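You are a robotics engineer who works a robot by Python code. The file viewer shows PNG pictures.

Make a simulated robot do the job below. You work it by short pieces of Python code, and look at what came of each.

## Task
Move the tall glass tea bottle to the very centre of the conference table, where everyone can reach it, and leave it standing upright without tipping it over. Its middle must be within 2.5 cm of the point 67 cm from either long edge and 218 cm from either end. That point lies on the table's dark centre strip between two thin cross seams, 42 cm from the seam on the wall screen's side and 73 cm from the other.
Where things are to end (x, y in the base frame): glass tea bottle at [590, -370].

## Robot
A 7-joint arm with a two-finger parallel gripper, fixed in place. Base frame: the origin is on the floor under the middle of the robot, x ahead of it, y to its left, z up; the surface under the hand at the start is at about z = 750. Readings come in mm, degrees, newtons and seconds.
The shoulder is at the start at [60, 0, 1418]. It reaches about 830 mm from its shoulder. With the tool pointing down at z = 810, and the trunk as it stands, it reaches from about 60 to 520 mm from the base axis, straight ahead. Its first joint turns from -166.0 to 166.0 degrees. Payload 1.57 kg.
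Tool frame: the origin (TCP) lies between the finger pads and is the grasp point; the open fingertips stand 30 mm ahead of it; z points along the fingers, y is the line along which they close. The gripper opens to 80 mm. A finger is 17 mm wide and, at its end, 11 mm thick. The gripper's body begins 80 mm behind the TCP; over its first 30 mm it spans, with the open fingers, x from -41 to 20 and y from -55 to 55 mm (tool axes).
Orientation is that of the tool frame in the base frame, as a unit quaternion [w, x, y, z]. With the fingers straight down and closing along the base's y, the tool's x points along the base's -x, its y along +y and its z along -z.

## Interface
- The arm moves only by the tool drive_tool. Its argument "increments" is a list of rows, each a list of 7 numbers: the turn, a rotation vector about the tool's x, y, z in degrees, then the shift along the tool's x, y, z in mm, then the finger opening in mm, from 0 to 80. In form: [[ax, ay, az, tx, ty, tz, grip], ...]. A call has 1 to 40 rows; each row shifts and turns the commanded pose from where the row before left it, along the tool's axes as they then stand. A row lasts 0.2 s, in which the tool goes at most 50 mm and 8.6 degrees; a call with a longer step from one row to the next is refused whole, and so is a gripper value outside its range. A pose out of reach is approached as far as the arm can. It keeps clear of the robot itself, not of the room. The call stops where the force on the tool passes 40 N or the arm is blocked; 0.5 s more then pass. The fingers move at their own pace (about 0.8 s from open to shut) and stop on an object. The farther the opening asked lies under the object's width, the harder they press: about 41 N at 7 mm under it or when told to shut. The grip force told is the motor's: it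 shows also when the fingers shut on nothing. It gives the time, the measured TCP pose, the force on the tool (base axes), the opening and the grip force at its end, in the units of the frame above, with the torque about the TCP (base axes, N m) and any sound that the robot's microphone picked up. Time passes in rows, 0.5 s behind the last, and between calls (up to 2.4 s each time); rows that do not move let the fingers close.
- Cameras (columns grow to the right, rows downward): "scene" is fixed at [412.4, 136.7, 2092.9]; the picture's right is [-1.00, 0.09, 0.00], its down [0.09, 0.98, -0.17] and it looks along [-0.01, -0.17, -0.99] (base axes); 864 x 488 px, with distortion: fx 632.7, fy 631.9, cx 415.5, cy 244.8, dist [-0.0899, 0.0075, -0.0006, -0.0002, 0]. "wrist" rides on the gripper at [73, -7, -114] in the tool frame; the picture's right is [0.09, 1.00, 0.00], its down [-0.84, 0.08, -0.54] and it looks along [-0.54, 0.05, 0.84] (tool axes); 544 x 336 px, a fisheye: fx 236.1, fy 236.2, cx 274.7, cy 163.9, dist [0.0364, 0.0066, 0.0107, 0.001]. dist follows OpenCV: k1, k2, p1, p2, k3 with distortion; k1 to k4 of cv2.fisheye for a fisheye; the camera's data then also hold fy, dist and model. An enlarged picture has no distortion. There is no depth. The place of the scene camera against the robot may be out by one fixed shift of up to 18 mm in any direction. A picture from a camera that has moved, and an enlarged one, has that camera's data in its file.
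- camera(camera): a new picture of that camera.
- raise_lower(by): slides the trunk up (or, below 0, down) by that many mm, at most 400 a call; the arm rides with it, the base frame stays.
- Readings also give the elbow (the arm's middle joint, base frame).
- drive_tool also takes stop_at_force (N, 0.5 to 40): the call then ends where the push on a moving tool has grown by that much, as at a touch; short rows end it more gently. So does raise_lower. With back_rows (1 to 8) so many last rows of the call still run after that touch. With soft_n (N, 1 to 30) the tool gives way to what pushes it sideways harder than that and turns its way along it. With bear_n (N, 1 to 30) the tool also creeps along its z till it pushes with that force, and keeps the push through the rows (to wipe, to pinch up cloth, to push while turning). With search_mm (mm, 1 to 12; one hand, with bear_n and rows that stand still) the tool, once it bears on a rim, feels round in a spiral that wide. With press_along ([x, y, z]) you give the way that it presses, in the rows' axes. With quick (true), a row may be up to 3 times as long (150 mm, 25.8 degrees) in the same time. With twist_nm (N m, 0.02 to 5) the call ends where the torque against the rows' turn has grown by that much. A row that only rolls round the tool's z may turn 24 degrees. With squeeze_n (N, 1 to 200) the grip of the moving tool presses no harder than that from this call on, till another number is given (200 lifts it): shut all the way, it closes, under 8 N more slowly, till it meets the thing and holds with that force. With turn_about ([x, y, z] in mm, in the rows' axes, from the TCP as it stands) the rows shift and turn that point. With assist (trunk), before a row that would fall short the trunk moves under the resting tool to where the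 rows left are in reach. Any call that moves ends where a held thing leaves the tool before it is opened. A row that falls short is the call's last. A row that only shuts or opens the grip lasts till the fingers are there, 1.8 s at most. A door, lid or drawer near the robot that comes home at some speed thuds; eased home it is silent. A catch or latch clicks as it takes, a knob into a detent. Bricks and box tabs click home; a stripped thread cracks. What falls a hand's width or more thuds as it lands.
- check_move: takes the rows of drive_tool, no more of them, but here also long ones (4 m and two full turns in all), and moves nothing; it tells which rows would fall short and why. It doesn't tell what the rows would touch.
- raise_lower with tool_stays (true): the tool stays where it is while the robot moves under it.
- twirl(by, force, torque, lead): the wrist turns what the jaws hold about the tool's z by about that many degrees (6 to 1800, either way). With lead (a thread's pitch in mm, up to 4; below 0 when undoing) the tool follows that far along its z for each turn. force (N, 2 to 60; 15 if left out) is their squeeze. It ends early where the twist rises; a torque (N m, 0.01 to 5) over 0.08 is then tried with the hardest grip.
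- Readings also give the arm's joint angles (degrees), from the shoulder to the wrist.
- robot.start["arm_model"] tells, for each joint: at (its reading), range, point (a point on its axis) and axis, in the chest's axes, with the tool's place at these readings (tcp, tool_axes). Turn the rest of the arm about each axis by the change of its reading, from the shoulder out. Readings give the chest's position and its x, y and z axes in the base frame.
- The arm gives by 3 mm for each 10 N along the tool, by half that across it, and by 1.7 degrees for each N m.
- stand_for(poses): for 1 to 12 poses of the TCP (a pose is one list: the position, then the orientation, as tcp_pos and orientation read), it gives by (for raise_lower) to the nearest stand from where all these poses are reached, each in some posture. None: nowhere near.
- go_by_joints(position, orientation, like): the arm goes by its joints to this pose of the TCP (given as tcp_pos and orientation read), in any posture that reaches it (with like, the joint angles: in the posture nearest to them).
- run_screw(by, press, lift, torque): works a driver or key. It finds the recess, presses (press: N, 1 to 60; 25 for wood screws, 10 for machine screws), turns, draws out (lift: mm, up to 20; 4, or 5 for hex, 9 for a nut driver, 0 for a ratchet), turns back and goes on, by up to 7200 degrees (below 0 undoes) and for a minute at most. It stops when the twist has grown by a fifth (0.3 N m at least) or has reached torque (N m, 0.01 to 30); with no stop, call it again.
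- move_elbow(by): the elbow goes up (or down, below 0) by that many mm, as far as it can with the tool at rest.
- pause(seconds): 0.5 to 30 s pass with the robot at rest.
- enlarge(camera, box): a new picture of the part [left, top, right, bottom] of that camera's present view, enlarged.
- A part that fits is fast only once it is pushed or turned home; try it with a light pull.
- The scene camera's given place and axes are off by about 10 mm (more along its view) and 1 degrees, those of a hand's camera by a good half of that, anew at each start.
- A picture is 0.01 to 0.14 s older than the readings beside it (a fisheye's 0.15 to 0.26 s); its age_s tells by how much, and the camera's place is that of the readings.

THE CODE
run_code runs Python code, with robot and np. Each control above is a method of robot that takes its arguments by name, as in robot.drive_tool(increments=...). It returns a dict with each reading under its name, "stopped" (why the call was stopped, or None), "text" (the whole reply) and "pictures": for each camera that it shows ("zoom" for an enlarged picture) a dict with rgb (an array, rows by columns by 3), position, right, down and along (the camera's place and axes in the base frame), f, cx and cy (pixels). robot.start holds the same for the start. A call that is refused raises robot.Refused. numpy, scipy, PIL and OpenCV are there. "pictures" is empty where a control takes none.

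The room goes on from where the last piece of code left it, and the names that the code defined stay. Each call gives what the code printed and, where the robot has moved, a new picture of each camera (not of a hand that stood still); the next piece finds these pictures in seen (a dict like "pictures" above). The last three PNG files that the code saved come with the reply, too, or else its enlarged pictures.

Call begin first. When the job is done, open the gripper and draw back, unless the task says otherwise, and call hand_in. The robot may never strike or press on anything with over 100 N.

Request:
begin()

```text
The code runs in /workdir/runs/start0.
time: 0.0
tcp_pos: [472.6, 126.4, 1036.8]
orientation: [0.001, -0.001, 1.0, -0.001]
contact_force: [0.1, 0.0, -0.2]
torque: [-0.02, -0.01, -0.01]
grip_width: 79.9
gripper_force: 0.0
joint angles: [-39.0, 26.3, 29.1, 92.4, -13.8, -115.1, 6.5]
elbow: [193.3, 88.2, 1159.6]
trunk travel left (down, up): [-793.0, 197.0]
chest position: [0.7, 0.2, 1417.8]
chest axes: [[1.0, 0.0002, 0.0], [-0.0002, 1.0, 0.0], [0.0, 0.0, 1.0]]
at 0 s; pictures: scene, wrist
```

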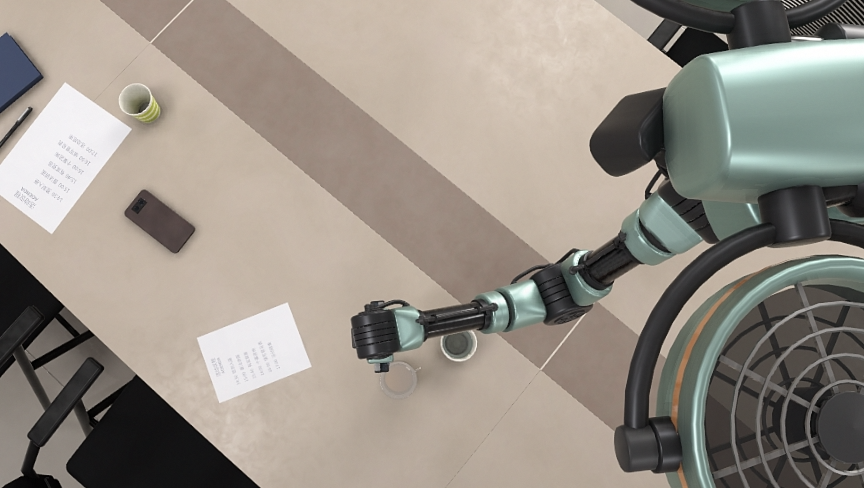

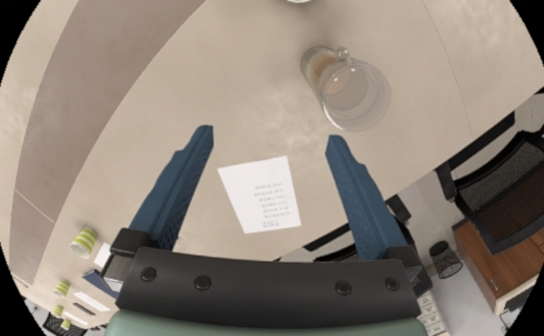

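```python
import numpy as np, cv2
from PIL import Image
np.set_printoptions(precision=3,suppress=True)
print(robot.start.keys())
for k,p in robot.start['pictures'].items():
    print(k,{a:b for a,b in p.items() if a!='rgb'})
print(robot.start['arm_model'])
r=robot.enlarge(camera='scene',box=[330,280,510,420]); 
Image.fromarray(r['pictures']['zoom']['rgb']).save('a.png')
print({a:b for a,b in r['pictures']['zoom'].items() if a!='rgb'})
r=robot.enlarge(camera='wrist',box=[260,0,420,150]); 
Image.fromarray(r['pictures']['zoom']['rgb']).save('b.png')
print({a:b for a,b in r['pictures']['zoom'].items() if a!='rgb'})
```

```text
dict_keys(['stopped', 'text', 'time', 'tcp_pos', 'orientation', 'contact_force', 'torque', 'grip_width', 'gripper_force', 'joint angles', 'elbow', 'trunk travel left (down, up)', 'chest position', 'chest axes', 'pictures', 'arm_model'])
scene {'position': array([ 412.4,  136.7, 2092.9]), 'right': array([-0.996,  0.087,  0.   ]), 'down': array([ 0.086,  0.982, -0.171]), 'along': array([-0.015, -0.171, -0.985]), 'f': 632.7, 'cx': 415.5, 'cy': 244.8, 'fy': 631.9, 'dist': array([-0.09 ,  0.007, -0.001, -0.   ,  0.   ]), 'model': 'radial', 'age_s': 0.028}
wrist {'position': array([ 399.3,  120.9, 1151.2]), 'right': array([-0.092,  0.996,  0.001]), 'down': array([0.837, 0.077, 0.543]), 'along': array([ 0.54 ,  0.051, -0.84 ]), 'f': 236.1, 'cx': 274.7, 'cy': 163.9, 'fy': 236.2, 'dist': array([0.036, 0.007, 0.011, 0.001]), 'model': 'fisheye', 'age_s': 0.219}
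{'at': [-38.98, 26.34, 29.1, 92.35, -13.78, -115.1, 6.51], 'range': [[-164.0, 164.0], [-66.0, 124.0], [-147.0, 147.0], [2.0, 147.0], [-164.0, 164.0], [-115.0, 115.0], [-172.0, 172.0]], 'point': [[60.0, 0.0, 90.0], [60.0, 0.0, 0.0], [91.0, 25.1, -80.7], [191.1, 87.2, -257.1], [289.1, 105.6, -243.0], [472.6, 126.6, -156.5], [472.6, 126.6, -226.5]], 'axis': [[0.0, 0.0, -1.0], [0.629, -0.7774, 0.0], [0.3449, 0.2791, -0.8962], [0.2108, -0.9534, -0.2158], [0.8997, 0.1029, 0.4242], [0.1137, -0.9935, -0.0001], [-0.0001, 0.0001, -1.0]], 'slides': [False, False, False, False, False, False, False], 'tcp': [472.6, 126.6, -381.5], 'tool_axes': [[-1.0, -0.0003, 0.0001], [-0.0003, 1.0, 0.0001], [-0.0001, 0.0001, -1.0]]}
{'position': array([ 412.4,  136.7, 2092.9]), 'right': array([-0.996,  0.087,  0.   ]), 'down': array([ 0.086,  0.982, -0.171]), 'along': array([-0.015, -0.171, -0.985]), 'f': 2168.1, 'cx': 416.3, 'cy': -120.8, 'age_s': 0.028}
{'position': array([ 399.3,  120.9, 1151.2]), 'right': array([-0.092,  0.996,  0.001]), 'down': array([0.837, 0.077, 0.543]), 'along': array([ 0.54 ,  0.051, -0.84 ]), 'f': 606.8, 'cx': 44.0, 'cy': 571.5, 'age_s': 0.219}
at 0 s; pictures: a.png, b.png
```

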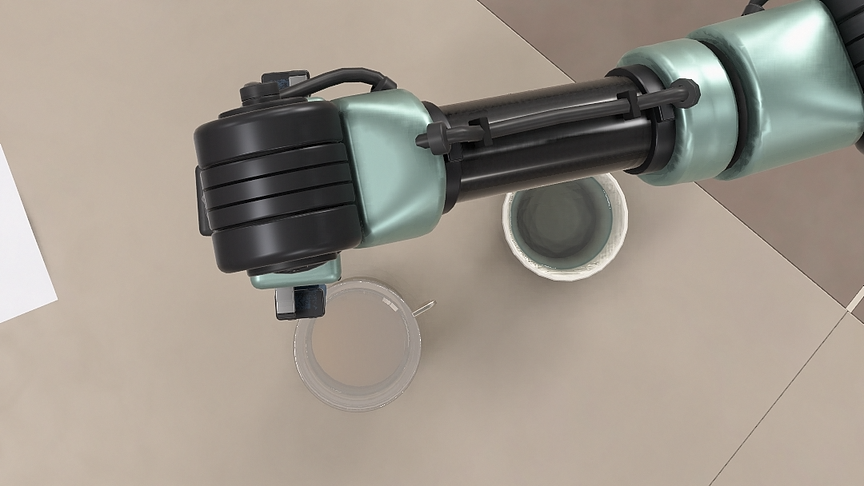

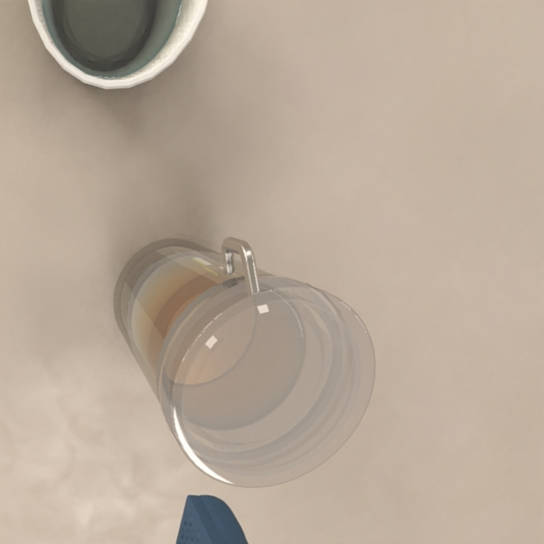

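```python
from scipy.spatial.transform import Rotation as Ro
def ray(p,u,v):
    fy=p.get('fy',p['f'])
    if 'dist' in p and p.get('model')=='fisheye':
        K=np.array([[p['f'],0,p['cx']],[0,fy,p['cy']],[0,0,1]])
        xd=(u-p['cx'])/p['f']; yd=(v-p['cy'])/fy; td=np.hypot(xd,yd); t=td; k=p['dist']
        for _ in range(30): t=td/(1+k[0]*t**2+k[1]*t**4+k[2]*t**6+k[3]*t**8)
        d=np.array([np.sin(t)*xd/max(td,1e-9),np.sin(t)*yd/max(td,1e-9),np.cos(t)])
    elif 'dist' in p:
        K=np.array([[p['f'],0,p['cx']],[0,fy,p['cy']],[0,0,1]])
        x,y=cv2.undistortPoints(np.array([[[u,v]]],float),K,np.array(p['dist']))[0,0]
        d=np.array([x,y,1])
    else:
        d=np.array([(u-p['cx'])/p['f'],(v-p['cy'])/fy,1])
    w=d[0]*np.array(p['right'])+d[1]*np.array(p['down'])+d[2]*np.array(p['along'])
    return np.array(p['position']),w/np.linalg.norm(w)
def onz(p,u,v,z=750):
    o,d=ray(p,u,v); return o+d*(z-o[2])/d[2]
def proj(p,X):
    X=np.atleast_2d(X)-np.array(p['position'])
    c=np.stack([X@p['right'],X@p['down'],X@p['along']],1)
    fy=p.get('fy',p['f'])
    if p.get('model')=='fisheye':
        r=np.hypot(c[:,0],c[:,1]); t=np.arctan2(r,c[:,2]);k=p['dist']
        td=t*(1+k[0]*t**2+k[1]*t**4+k[2]*t**6+k[3]*t**8)
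        return np.stack([p['cx']+p['f']*td*c[:,0]/r,p['cy']+fy*td*c[:,1]/r],1)
    if 'dist' in p:
        K=np.array([[p['f'],0,p['cx']],[0,fy,p['cy']],[0,0,1]])
        return cv2.projectPoints(c,np.zeros(3),np.zeros(3),K,np.array(p['dist']))[0][:,0]
    return np.stack([p['cx']+p['f']*c[:,0]/c[:,2],p['cy']+fy*c[:,1]/c[:,2]],1)
def tri(rs):
    A=np.zeros((3,3));b=np.zeros(3)
    for o,d in rs:
        M=np.eye(3)-np.outer(d,d);A+=M;b+=M@o
    X=np.linalg.solve(A,b)
    return X,[np.linalg.norm((np.eye(3)-np.outer(d,d))@(X-o)) for o,d in rs]
S0=robot.start['pictures']['scene'];W0=robot.start['pictures']['wrist']
zs=robot.enlarge(camera='scene',box=[330,280,510,420])['pictures']['zoom']
zw=robot.enlarge(camera='wrist',box=[260,0,420,150])['pictures']['zoom']
print('top',tri([ray(zs,357,345),ray(zw,267,378)]))
print('loop',tri([ray(zs,435,303),ray(zw,237,240)]))
print('cup',onz(zs,565,220,830))
print('bottom',onz(zw,180,305))
for n,uv in dict(seamA1=(152,42),seamA2=(193,0),seamB1=(541,370),seamB2=(586,315),e1=(0,246),e2=(259,487),f1=(606,5),f2=(680,66),s1=(100,0),s2=(614,430),s3=(226,0)).items(): print(n,onz(S0,*uv))
print(proj(S0,[590,-370,750]))
```

```text
top (array([441.212, 179.93 , 992.216]), [np.float64(4.9815386896448794), np.float64(4.981538689645021)])
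loop (array([ 405.496,  159.817, 1015.458]), [np.float64(0.2509120795967562), np.float64(0.2509120795968546)])
cup [325.344 123.649 830.   ]
bottom [455.927 210.224 750.   ]
seamA1 [ 965.223 -630.551  750.   ]
seamA2 [ 866.618 -729.606  750.   ]
seamB1 [153.003 192.873 750.   ]
seamB2 [ 43.468  87.057 750.   ]
e1 [1320.914 -173.847  750.   ]
e2 [756.793 380.708 750.   ]
f1 [-105.835 -629.689  750.   ]
f2 [-256.659 -462.818  750.   ]
s1 [1095.604 -757.307  750.   ]
s2 [ 13.969 330.966 750.   ]
s3 [ 787.249 -720.652  750.   ]
[[316.601 132.098]]
at 0 s; pictures: 004_zoom.png, 005_zoom.png
```

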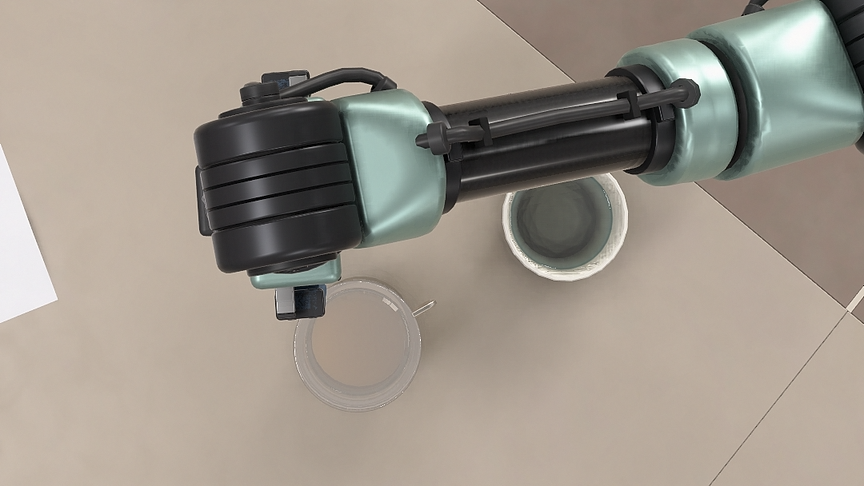

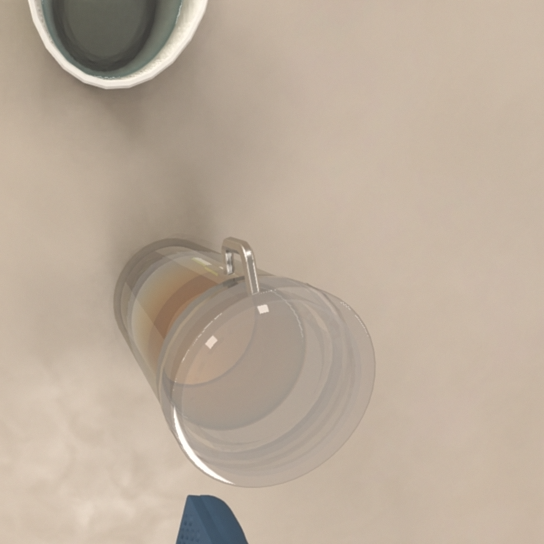

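```python
def Rq(q): return Ro.from_quat([q[1],q[2],q[3],q[0]])
def qR(R): q=R.as_quat(); return [float(q[3]),float(q[0]),float(q[1]),float(q[2])]
last=robot.start
def show(r):
    global last; last=r
    print(r['text'])
def rows_to(P,R,grip,p0=None,R0=None,step=30,ang=6):
    p0=np.array(last['tcp_pos']) if p0 is None else np.array(p0); R0=Rq(last['orientation']) if R0 is None else R0
    P=np.array(P,float); rv=(R0.inv()*R).as_rotvec()
    n=int(max(1,np.ceil(np.linalg.norm(P-p0)/step),np.ceil(np.degrees(np.linalg.norm(rv))/ang)))
    rows=[];Rc=R0
    for i in range(n):
        t=Rc.inv().apply((P-p0)/n)
        rows.append([*np.degrees(rv/n),*t,grip]); Rc=Rc*Ro.from_rotvec(rv/n)
    return [[float(x) for x in r] for r in rows]
def orient(yaw,pitch):
    # tool z points at heading yaw, 'pitch' degrees below the horizontal; camera under/behind like the start when pitch=90
    a,b=np.radians([yaw,pitch]); z=np.array([np.cos(a)*np.cos(b),np.sin(a)*np.cos(b),-np.sin(b)]); y=np.array([-np.sin(a),np.cos(a),0]); x=np.cross(y,z)
    return Ro.from_matrix(np.stack([x,y,z],1))
print(qR(orient(0,90)))
show(robot.raise_lower(by=100))
```

```text
[3.061616997868383e-17, 0.0, 1.0, 0.0]
time: 1.8
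tcp_pos: [471.9, 127.4, 1135.1]
orientation: [0.001, -0.001, 1.0, -0.001]
contact_force: [0.3, 0.5, 0.5]
torque: [0.03, -0.01, 0.01]
grip_width: 79.9
gripper_force: 0.0
joint angles: [-39.1, 26.5, 29.3, 92.5, -14.0, -115.4, 6.3]
elbow: [195.0, 86.9, 1260.2]
trunk travel left (down, up): [-893.0, 97.0]
chest position: [-0.5, 0.4, 1515.4]
chest axes: [[1.0, 0.0, -0.0001], [0.0, 1.0, 0.0], [0.0001, 0.0, 1.0]]
at 2 s; pictures: scene, wrist
```

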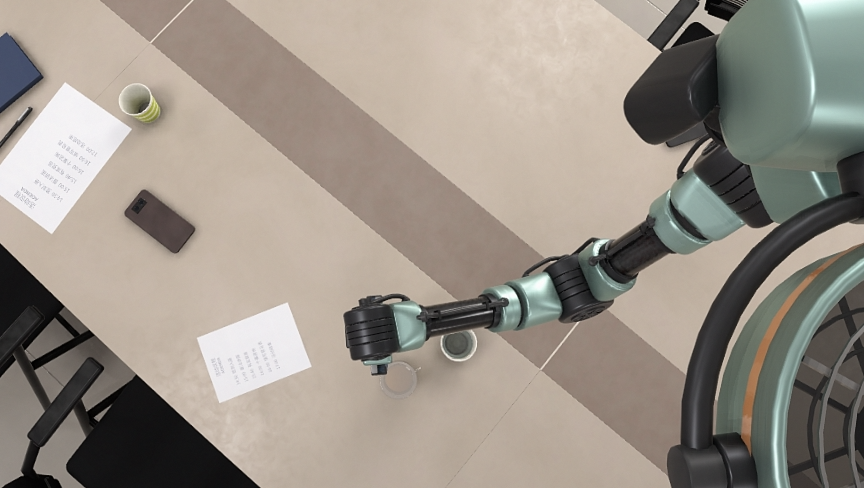

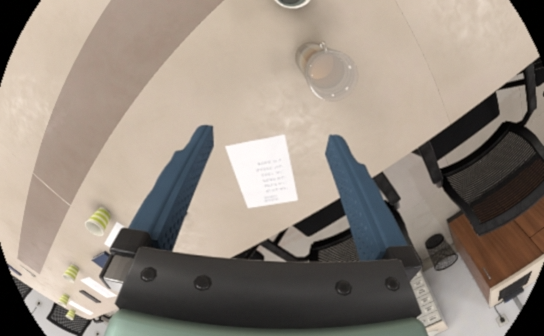

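```python
zw2=robot.enlarge(camera='wrist',box=[260,0,400,120])['pictures']['zoom']
Image.fromarray(zw2['rgb']).save('a.png')
def pose(P,R): return [float(x) for x in P]+qR(R)
for pitch in (0,15,30,45):
  for yaw in (-30,0,25,50,75,95):
    try: 
        r=robot.stand_for(poses=[pose([445,190,890],orient(yaw,pitch)),pose([445,190,990],orient(yaw,pitch)),pose([590,-370,890],orient(-33,pitch))])
        print(pitch,yaw,r['text'])
    except Exception as e: print(e)
```

```text
0 -30 by: -400.0
0 0 by: -400.0
0 25 by: -400.0
0 50 by: -400.0
0 75 by: -400.0
0 95 by: -400.0
15 -30 by: -400.0
15 0 by: -400.0
15 25 by: -300.0
15 50 by: -400.0
15 75 by: -400.0
15 95 by: -400.0
30 -30 by: -400.0
30 0 by: -400.0
30 25 by: -400.0
30 50 by: -400.0
30 75 by: -400.0
30 95 by: -400.0
45 -30 by: -400.0
45 0 by: -400.0
45 25 by: -400.0
45 50 by: -400.0
45 75 by: -400.0
45 95 by: -400.0
at 2 s; pictures: scene, wrist, a.png
```

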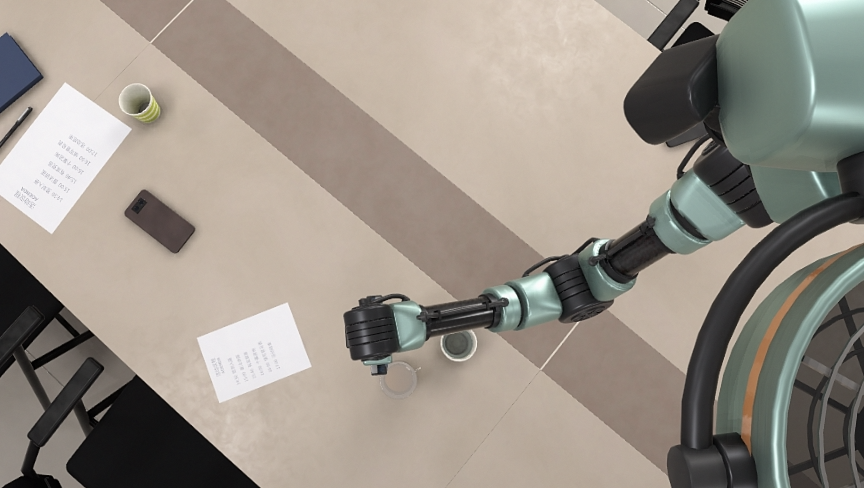

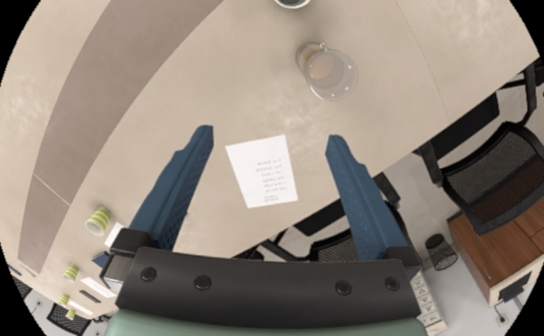

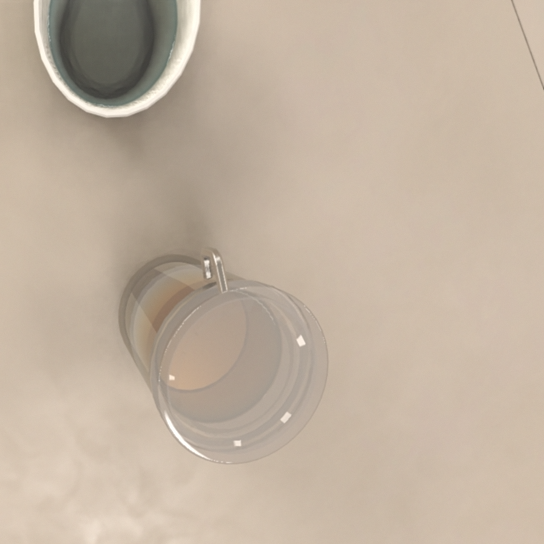

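```python
AM=robot.start['arm_model']
def fk(q,chest=(0,0,0)):
    R=np.eye(3);t=np.zeros(3);pts=[]
    for i in range(7):
        p=np.array(AM['point'][i]);a=np.array(AM['axis'][i]);a=a/np.linalg.norm(a)
        pts.append(R@p+t)
        Ri=Ro.from_rotvec(a*np.radians(q[i]-AM['at'][i])).as_matrix()
        t=R@(p-Ri@p)+t;R=R@Ri
    pts.append(R@np.array(AM['tcp'])+t)
    return np.array(pts)+np.array(chest),R@np.array(AM['tool_axes']).T
print(fk(last['joint angles'],last['chest position']))
print('top',tri([ray(zw2,241,372),ray(zw,267,378)]))
rows=rows_to([460,-40,1130],orient(50,65),80)
print(robot.check_move(increments=rows)['text'])
```

```text
(array([[  59.5  ,    0.4  , 1605.4  ],
       [  59.5  ,    0.4  , 1515.4  ],
       [  90.622,   25.707, 1434.812],
       [ 190.996,   88.226, 1258.716],
       [ 288.973,  106.419, 1273.241],
       [ 472.186,  126.82 , 1360.49 ],
       [ 472.107,  126.784, 1290.49 ],
       [ 471.932,  126.703, 1135.49 ]]), array([[-1.   , -0.001, -0.001],
       [-0.001,  1.   , -0.   ],
       [ 0.001, -0.   , -1.   ]]))
top (array([452.823, 205.279, 931.17 ]), [np.float64(1.670890657768399), np.float64(1.6708906577684752)])
every row is in reach
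at 2 s; pictures: scene, wrist
```

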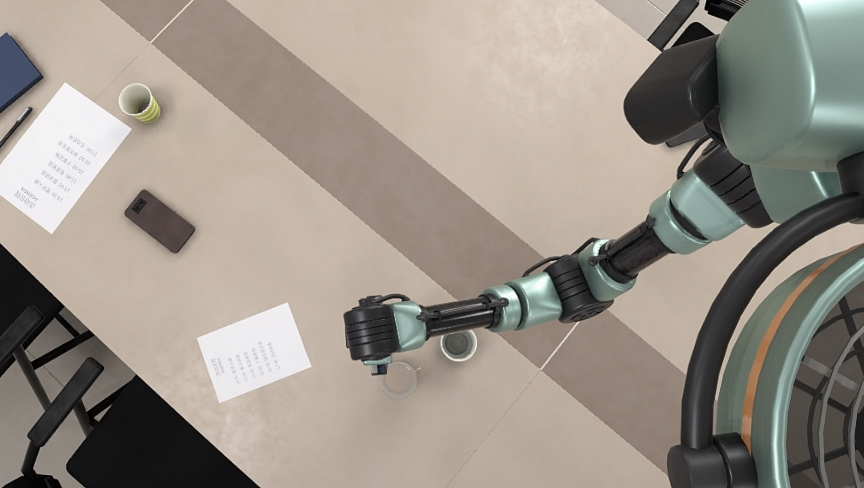

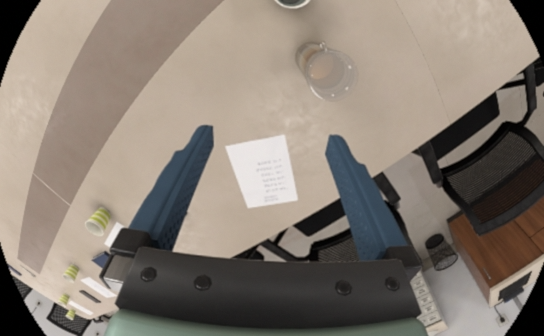

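```python
rows=rows_to([460,-80,1130],orient(70,70),80)
c=robot.check_move(increments=rows)['text'];print(c)
if 'every row' in c: show(robot.drive_tool(increments=rows))
```

```text
every row is in reach
time: 4.8
tcp_pos: [460.2, -82.1, 1130.3]
orientation: [0.143, -0.566, 0.805, 0.103]
contact_force: [0.2, 0.3, 0.1]
torque: [0.02, 0.0, 0.0]
grip_width: 79.9
gripper_force: 0.0
joint angles: [15.4, 18.1, 8.5, 97.2, 19.5, -115.3, -85.3]
elbow: [178.8, -33.8, 1242.9]
joints allow a turn about the tool's z of: [250.0, -90.0]
trunk travel left (down, up): [-893.0, 97.0]
chest position: [-0.6, -0.2, 1519.1]
chest axes: [[1.0, 0.0, -0.0001], [0.0, 1.0, 0.0], [0.0001, 0.0, 1.0]]
at 5 s; pictures: scene, wrist
```

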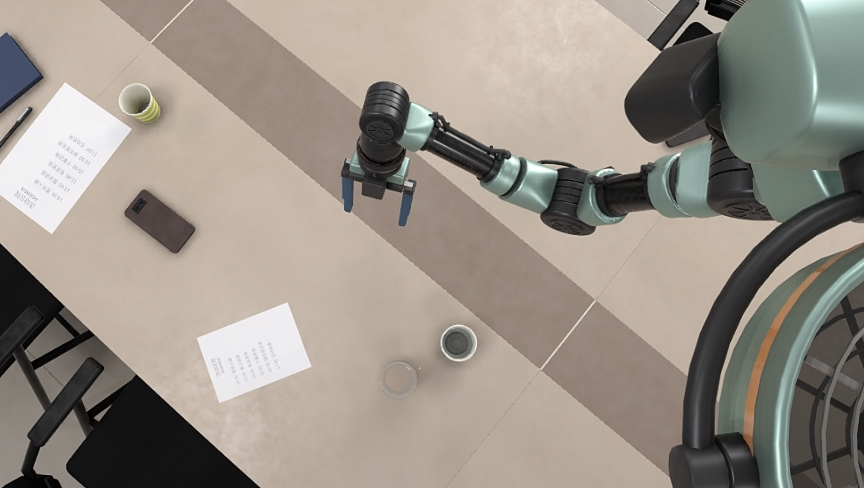

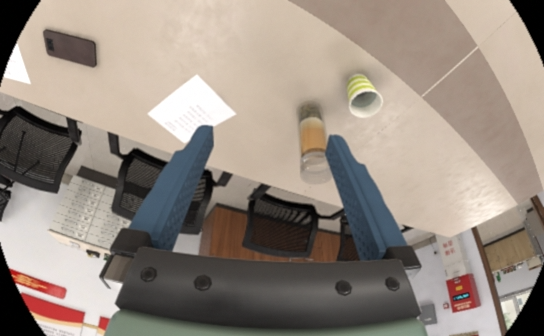

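```python
W3=seen['wrist'];S3=seen['scene']
zw3=robot.enlarge(camera='wrist',box=[265,90,365,190])['pictures']['zoom']
Image.fromarray(zw3['rgb']).save('a.png')
zs3=robot.enlarge(camera='scene',box=[360,315,504,405])['pictures']['zoom']
Image.fromarray(zs3['rgb']).save('b.png')
```

```text
at 5 s; pictures: a.png, b.png
```

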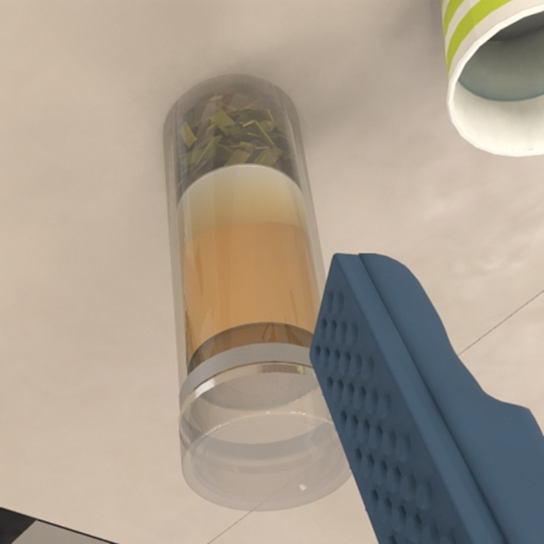

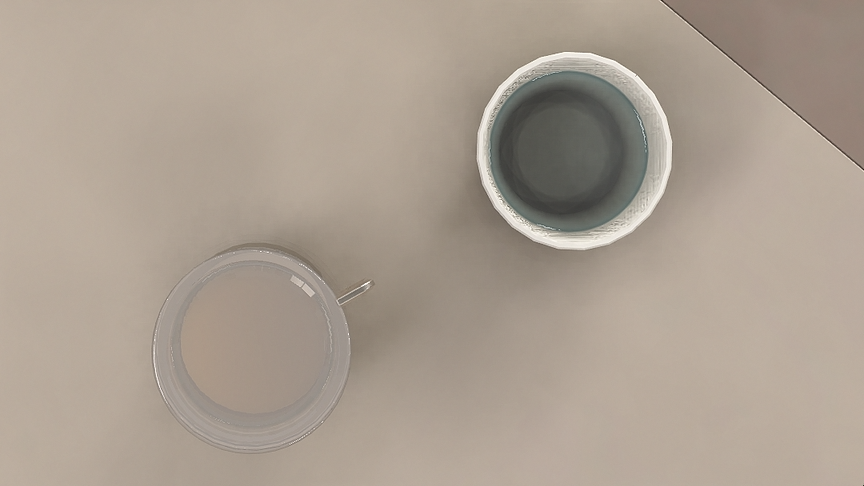

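```python
T,e=tri([ray(zw2,241,372),ray(zw,267,378),ray(zw3,266,460)]);print(T,e)
print('scene at that z',onz(zs3,251,351,T[2]), 'diam',np.linalg.norm(onz(zs3,152,351,T[2])-onz(zs3,351,351,T[2])))
print('base near edge',onz(zw3,230,73),'sides',onz(zw3,163,128),onz(zw3,301,120))
def circ(c,r,z,n=60):
    a=np.linspace(0,2*np.pi,n);return np.stack([c[0]+r*np.cos(a),c[1]+r*np.sin(a),np.full(n,z)],1)
def overlay(p,curves):
    im=p['rgb'].copy()
    for cv in curves:
        uv=proj(p,cv); cv2.polylines(im,[np.round(uv*16).astype(np.int32)],False,(255,0,0),1,cv2.LINE_AA,4)
    return im
cs=[circ(T,33,T[2]),circ(T,33,750)]
Image.fromarray(np.hstack([overlay(p,cs) for p in (zw,zw2,zw3)])).save('a.png')
print('cup',tri([ray(W3,366,103),ray(S3,459,342)]))
# target from the seams
for n,uv in dict(A1=(152,42),A2=(193,0),B1=(541,370),B2=(596,300)).items(): print(n,onz(S3,*uv))
print('wrist seam', onz(W3,422,97),onz(W3,479,46))
```

```text
[450.686 198.738 952.773] [np.float64(0.04812395489076977), np.float64(4.362587262644067), np.float64(4.409928750692196)]
scene at that z [446.73  179.493 952.773] diam 65.8934722762126
base near edge [453.029 177.105 750.   ] sides [489.39 202.15 750.  ] [423.493 212.685 750.   ]
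cup (array([332.377, 121.761, 854.37 ]), [np.float64(6.274873473631356), np.float64(6.274873473631314)])
A1 [ 965.223 -630.551  750.   ]
A2 [ 866.618 -729.606  750.   ]
B1 [153.003 192.873 750.   ]
B2 [ 17.769  57.239 750.   ]
wrist seam [157.307 213.683 750.   ] [ 25.142  73.197 750.   ]
at 5 s; pictures: a.png
```

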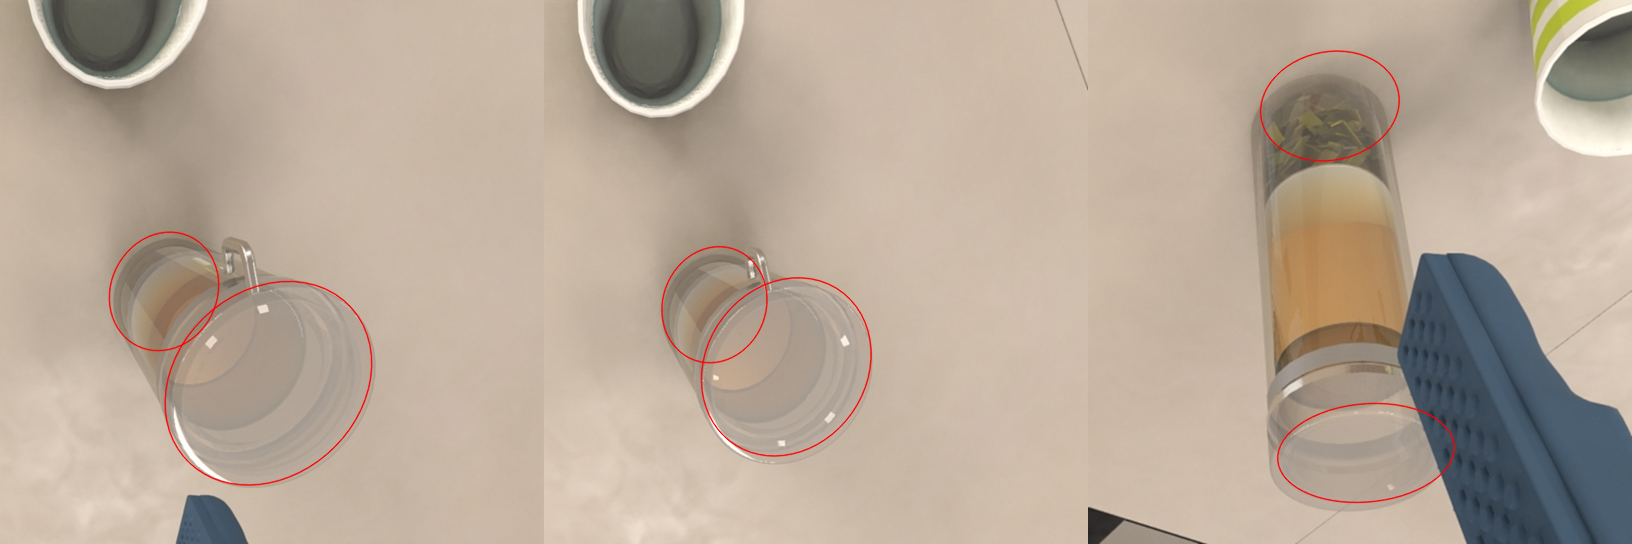

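```python
rows=rows_to([453,50,1210],orient(90,20),80)
c=robot.check_move(increments=rows)['text'];print(c)
if 'every row' in c: show(robot.drive_tool(increments=rows))
print(fk(last['joint angles'],last['chest position'])[0])
```

```text
every row is in reach
time: 7.0
tcp_pos: [455.4, 51.5, 1210.8]
orientation: [0.405, -0.579, 0.581, 0.403]
contact_force: [0.9, 0.0, -0.3]
torque: [0.01, 0.02, 0.0]
grip_width: 79.9
gripper_force: 0.0
joint angles: [25.5, 19.0, -4.5, 85.2, 75.3, -113.9, -83.1]
elbow: [175.3, -51.9, 1244.9]
joints allow a turn about the tool's z of: [250.0, -90.0]
trunk travel left (down, up): [-893.0, 97.0]
chest position: [-0.7, -0.2, 1519.1]
chest axes: [[1.0, 0.0, 0.0], [0.0, 1.0, 0.0], [0.0, 0.0, 1.0]]
[[  59.3     -0.2   1609.1  ]
 [  59.3     -0.2   1519.1  ]
 [  85.706  -12.782 1433.965]
 [ 174.198  -52.312 1245.286]
 [ 267.817  -88.95  1239.416]
 [ 452.602 -159.41  1289.272]
 [ 452.889  -93.749 1265.012]
 [ 453.524   51.655 1211.324]]
at 7 s; pictures: scene, wrist
```

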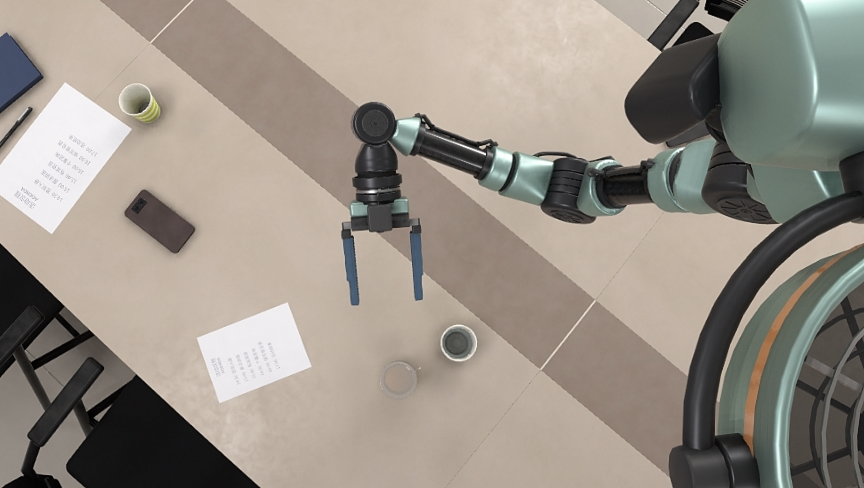

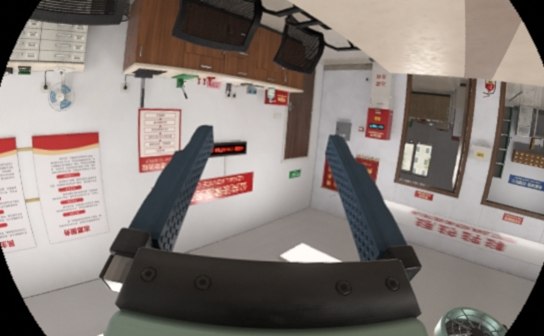

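```python
show(robot.raise_lower(by=-220))
print(fk(last['joint angles'],last['chest position'])[0])
```

```text
time: 10.1
tcp_pos: [454.3, 52.1, 992.2]
orientation: [0.405, -0.58, 0.582, 0.402]
contact_force: [-0.5, -0.4, -0.1]
torque: [0.02, -0.02, 0.05]
grip_width: 79.9
gripper_force: 0.0
joint angles: [27.6, 19.1, -7.1, 85.2, 76.0, -113.3, -83.0]
elbow: [174.0, -57.2, 1025.0]
trunk travel left (down, up): [-673.0, 317.0]
chest position: [-0.5, -0.1, 1299.0]
chest axes: [[1.0, 0.0, 0.0001], [0.0, 1.0, 0.0], [-0.0001, 0.0, 1.0]]
[[  59.5     -0.1   1389.   ]
 [  59.5     -0.1   1299.   ]
 [  85.559  -13.71  1213.917]
 [ 173.35   -55.336 1025.36 ]
 [ 267.167  -91.471 1019.527]
 [ 452.637 -160.075 1069.422]
 [ 453.025  -94.455 1045.054]
 [ 453.882   50.858  991.124]]
at 10 s; pictures: scene, wrist
```

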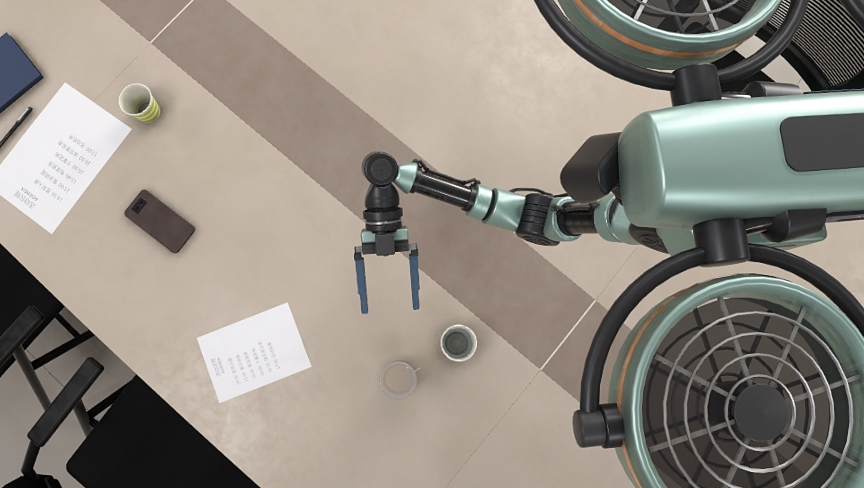

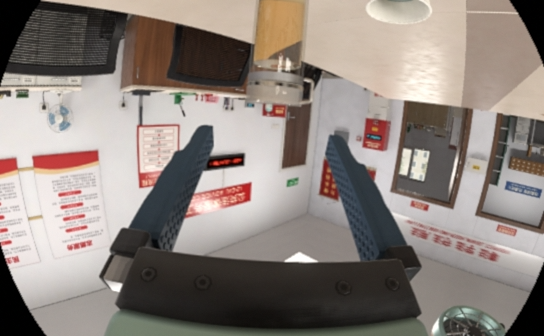

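```python
W4=seen['wrist']
zw4=robot.enlarge(camera='wrist',box=[220,0,340,120])['pictures']['zoom']
Image.fromarray(zw4['rgb']).save('a.png')
show(robot.raise_lower(by=-100,stop_at_force=8))
print(fk(last['joint angles'],last['chest position'])[0])
zw5=robot.enlarge(camera='wrist',box=[180,0,380,200])['pictures']['zoom']
Image.fromarray(zw5['rgb']).save('b.png')
```

```text
time: 16.8
tcp_pos: [453.4, 52.1, 891.0]
orientation: [0.405, -0.58, 0.582, 0.402]
contact_force: [0.8, 0.0, 0.8]
torque: [-0.04, -0.01, -0.01]
grip_width: 79.9
gripper_force: 0.2
joint angles: [27.5, 18.9, -7.0, 85.3, 75.9, -113.3, -83.0]
elbow: [173.3, -56.2, 926.9]
trunk travel left (down, up): [-573.0, 417.0]
chest position: [-0.9, 0.8, 1200.2]
chest axes: [[1.0, 0.0, 0.0], [0.0, 1.0, 0.0], [0.0, 0.0, 1.0]]
[[  59.1      0.8   1290.2  ]
 [  59.1      0.8   1200.2  ]
 [  84.919  -12.627 1115.014]
 [ 172.18   -53.845  926.123]
 [ 265.995  -89.956  920.122]
 [ 451.537 -158.604  969.692]
 [ 451.898  -92.986  945.317]
 [ 452.696   52.322  891.373]]
at 17 s; pictures: scene, wrist, a.png, b.png
```

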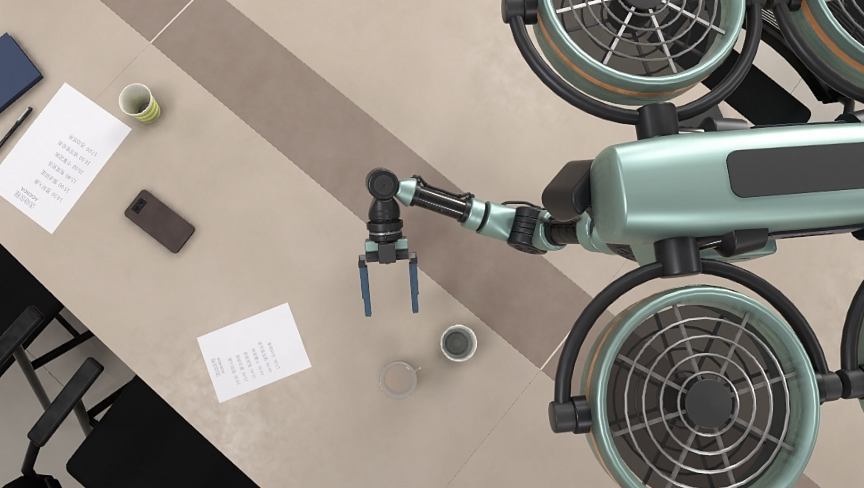

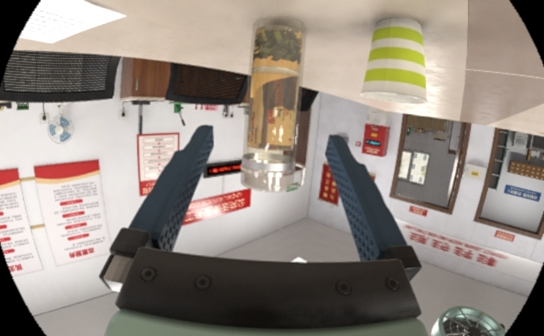

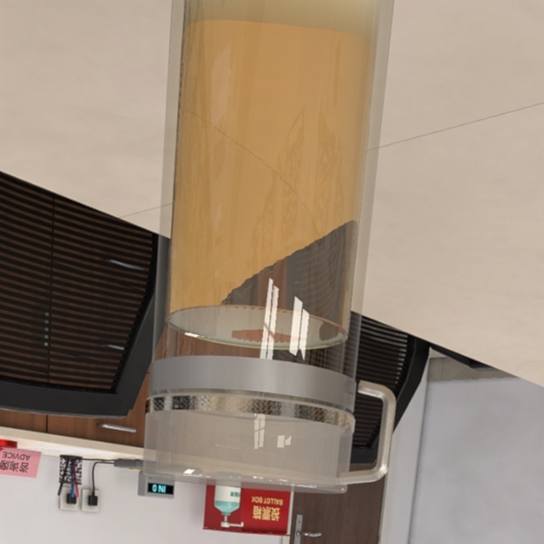

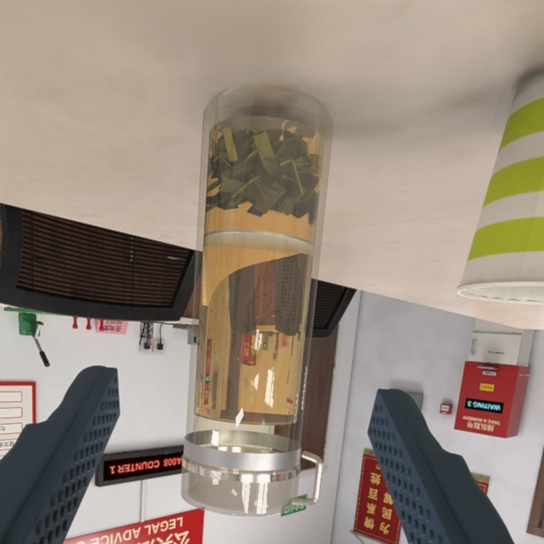

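```python
W5=seen['wrist']
def head(p,u,v):
    o,d=ray(p,u,v);return np.degrees(np.arctan2(d[1],d[0]))
print(zw5['position'])
for a,b in [((204,130),(334,135)),((198,260),(319,262)),((182,485),(298,490))]:
    h1,h2=head(zw5,*a),head(zw5,*b);m=(h1+h2)/2;D=205-zw5['position'][1]
    print(h1,h2,'x at y=205',zw5['position'][0]+D/np.tan(np.radians(m)),'diam',2*D*np.sin(np.radians(h2-h1)/2))
for a,b in [((171,10),(393,10)),((160,220),(368,220)),((144,440),(352,450))]:
    h1,h2=head(zw4,*a),head(zw4,*b);m=(h1+h2)/2;D=205-zw4['position'][1]
    print(h1,h2,'x at y=205',zw4['position'][0]+D/np.tan(np.radians(m)),'diam',2*D*np.sin(np.radians(h2-h1)/2))
print('base near',onz(zw5,268,86))
P=np.array(last['tcp_pos']);R=Rq(last['orientation'])
for y in (-40,40):
    print(proj(zw5,P+R.apply([[6,y,30],[-6,y,30]])))
B=[453,205]
cs=[circ(B,33,950),circ(B,33,750)]
Image.fromarray(np.hstack([overlay(p,cs) for p in (zw3,zw4,zw5)])).save('a.png')
```

```text
[461.1 -80.2 863.1]
84.70331698560449 97.64355094317978 x at y=205 455.2582055785151 diam 64.27552053670786
84.89032952065439 97.51664552968903 x at y=205 455.1085442128181 diam 62.72265097045726
84.6284387493275 97.92778494742811 x at y=205 454.73691397031365 diam 66.0513621713734
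84.46625655648968 97.4241298846965 x at y=205 456.3815061010974 diam 64.54330437266039
84.56770889554406 97.29798925207531 x at y=205 456.44314021210585 diam 63.414370825866804
84.39962983301582 97.87564164446819 x at y=205 455.4205836802788 diam 67.11247941835728
base near [457.971 183.427 750.   ]
[[130.002 370.929]
 [131.505 406.293]]
[[391.176 392.916]
 [382.456 426.562]]
at 17 s; pictures: a.png
```

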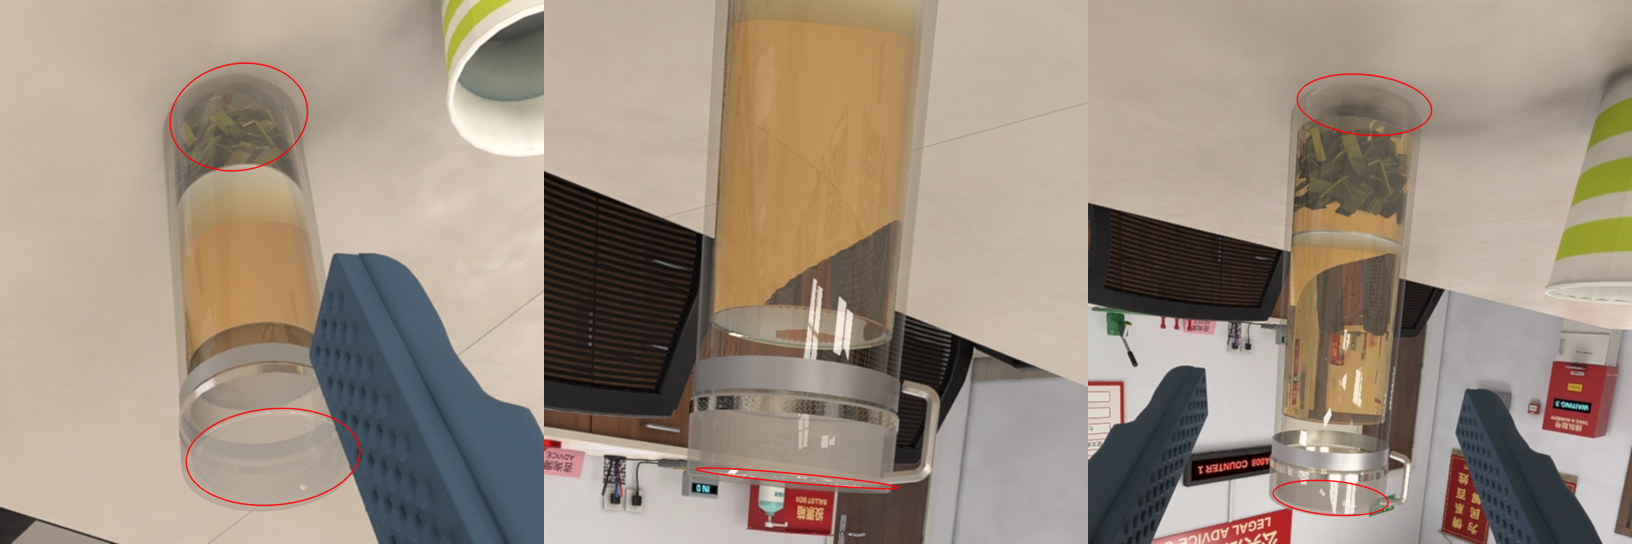

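```python
RG=orient(90,20)
rows=rows_to([451,115,872],RG,80,step=15)
c=robot.check_move(increments=rows)['text'];print(c)
if 'every row' in c: show(robot.drive_tool(increments=rows,stop_at_force=6))
zs6=robot.enlarge(camera='scene',box=[335,305,495,405])['pictures']['zoom']
Image.fromarray(zs6['rgb']).save('a.png')
zw6=robot.enlarge(camera='wrist',box=[170,0,380,210])['pictures']['zoom']
Image.fromarray(zw6['rgb']).save('b.png')
```

```text
every row is in reach
time: 20.0
tcp_pos: [451.6, 113.8, 870.3]
orientation: [0.407, -0.578, 0.579, 0.405]
contact_force: [0.2, -0.2, 0.4]
torque: [-0.01, 0.01, -0.01]
grip_width: 79.9
gripper_force: 0.1
joint angles: [21.9, 14.3, -9.6, 87.8, 74.7, -105.0, -82.6]
elbow: [156.2, -32.7, 912.6]
joints allow a turn about the tool's z of: [250.0, -90.0]
trunk travel left (down, up): [-573.0, 417.0]
chest position: [-0.9, 0.8, 1200.1]
chest axes: [[1.0, 0.0, 0.0], [0.0, 1.0, 0.0], [0.0, 0.0, 1.0]]
at 20 s; pictures: scene, wrist, a.png, b.png
```

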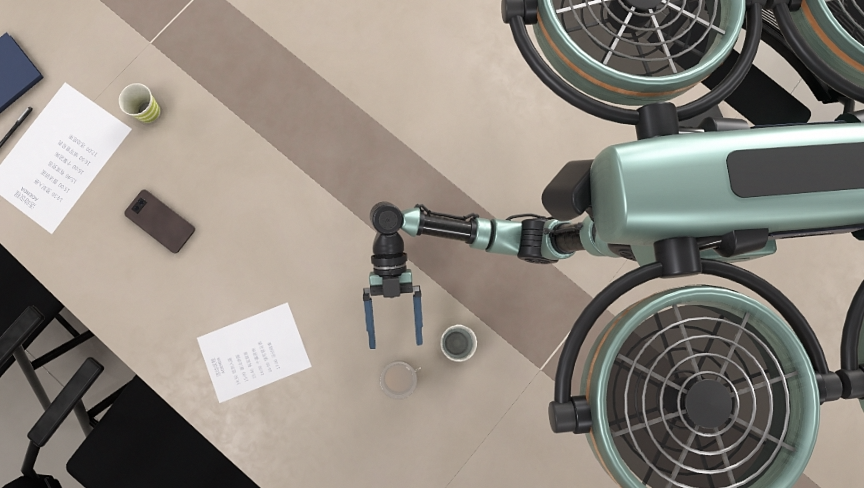

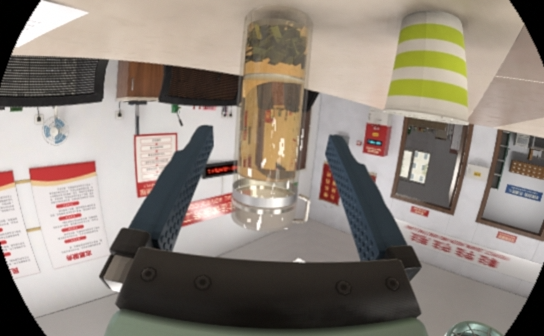

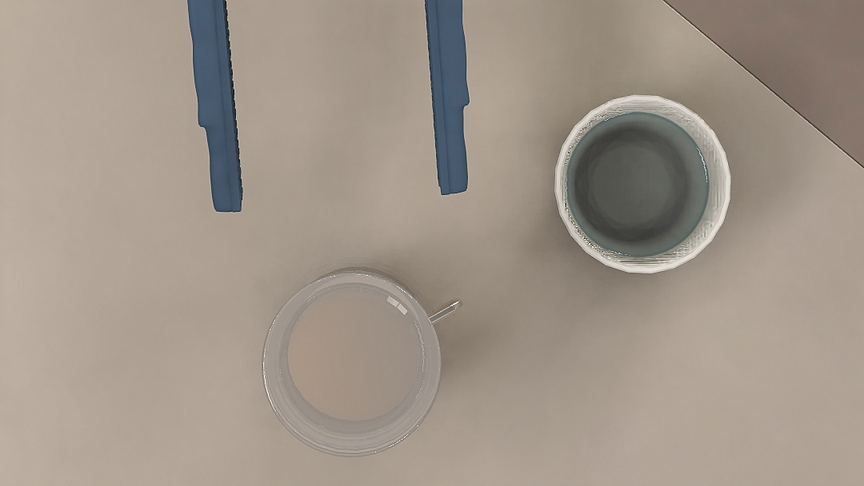

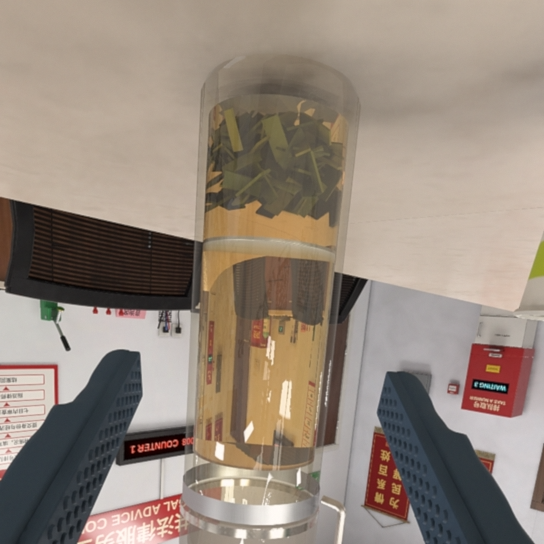

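```python
P=np.array(last['tcp_pos']);R=Rq(last['orientation'])
tip=P+R.apply([0,0,30]);print('true tip',tip)
a,b=onz(zs6,241,211,tip[2]+3),onz(zs6,442,194,tip[2]+3);print(a,b,(a+b)/2,np.linalg.norm(a-b))
off=tip-(a+b)/2;print('off',off)
bt=onz(zs6,351.5,364,950);print(bt,bt+off)
for a,b in [((201,100),(361,105)),((193,270),(343,272))]:
    h1,h2=head(zw6,*a),head(zw6,*b);m=(h1+h2)/2;D=203-zw6['position'][1]
    print(h1,h2,'x at y=203',zw6['position'][0]+D/np.tan(np.radians(m)),'diam',2*D*np.sin(np.radians(h2-h1)/2))
```

```text
true tip [451.694 142.013 860.1  ]
[488.375 119.235 863.1  ] [407.755 119.531 863.1  ] [448.065 119.383 863.1  ] 80.62065142498585
off [ 3.629 22.63  -3.   ]
[446.689 179.453 950.   ] [450.318 202.083 947.   ]
82.3810002880348 98.90516233686 x at y=203 456.2216618427977 diam 63.45848984504099
82.43532622599638 99.03610272862448 x at y=203 455.8646308560841 diam 63.75065941563196
at 20 s; pictures: none, as the robot has not moved
```

```python
rows=rows_to([451,204,866],RG,80,step=8)
c=robot.check_move(increments=rows)['text'];print(c)
if 'every row' in c: show(robot.drive_tool(increments=rows,stop_at_force=3))
zs7=robot.enlarge(camera='scene',box=[335,315,495,415])['pictures']['zoom']
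Image.fromarray(zs7['rgb']).save('a.png')
```

```text
every row is in reach
time: 24.0
tcp_pos: [450.8, 204.6, 866.5]
orientation: [0.407, -0.578, 0.579, 0.406]
contact_force: [0.2, -0.2, 0.0]
torque: [-0.01, 0.01, 0.01]
grip_width: 79.9
gripper_force: 0.1
joint angles: [13.1, 11.8, -14.2, 90.4, 73.1, -92.5, -78.4]
elbow: [148.1, -14.7, 911.5]
joints allow a turn about the tool's z of: [250.0, -90.0]
trunk travel left (down, up): [-573.0, 417.0]
chest position: [-0.9, 0.8, 1200.1]
chest axes: [[1.0, 0.0, 0.0], [0.0, 1.0, 0.0], [0.0, 0.0, 1.0]]
at 24 s; pictures: scene, wrist, a.png
```

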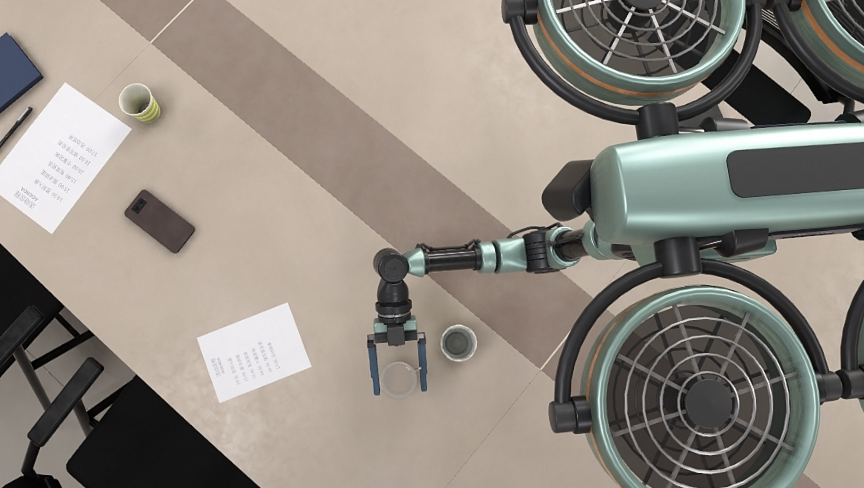

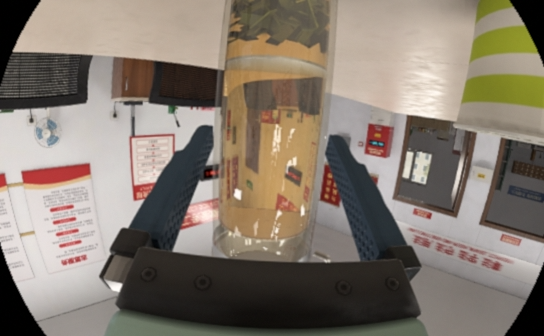

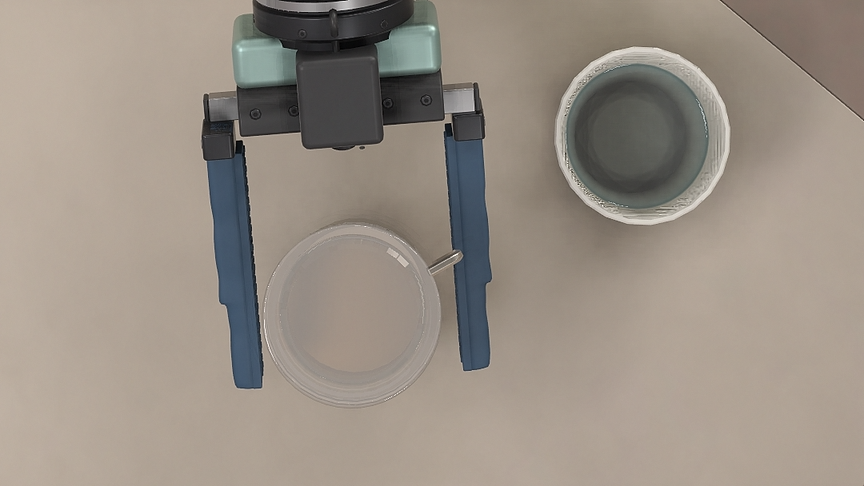

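```python
show(robot.drive_tool(increments=[[0,0,0,0,0,0,g] for g in (74,70,66,62,58,54,54,54)]))
```

```text
time: 26.5
tcp_pos: [452.1, 204.8, 867.9]
orientation: [0.403, -0.579, 0.58, 0.408]
contact_force: [2.7, -0.1, -0.1]
mean force: [1.0, -0.17, -0.01]
torque: [-0.02, 0.0, 0.03]
grip_width: 64.3
gripper_force: 40.8
joint angles: [13.1, 12.3, -14.2, 89.7, 73.4, -92.8, -78.3]
elbow: [150.9, -13.9, 912.2]
joints allow a turn about the tool's z of: [250.0, -90.0]
trunk travel left (down, up): [-573.0, 417.0]
chest position: [-0.7, 0.8, 1200.1]
chest axes: [[1.0, 0.0, -0.0002], [0.0, 1.0, 0.0], [0.0002, 0.0, 1.0]]
at 27 s; pictures: scene, wrist
```

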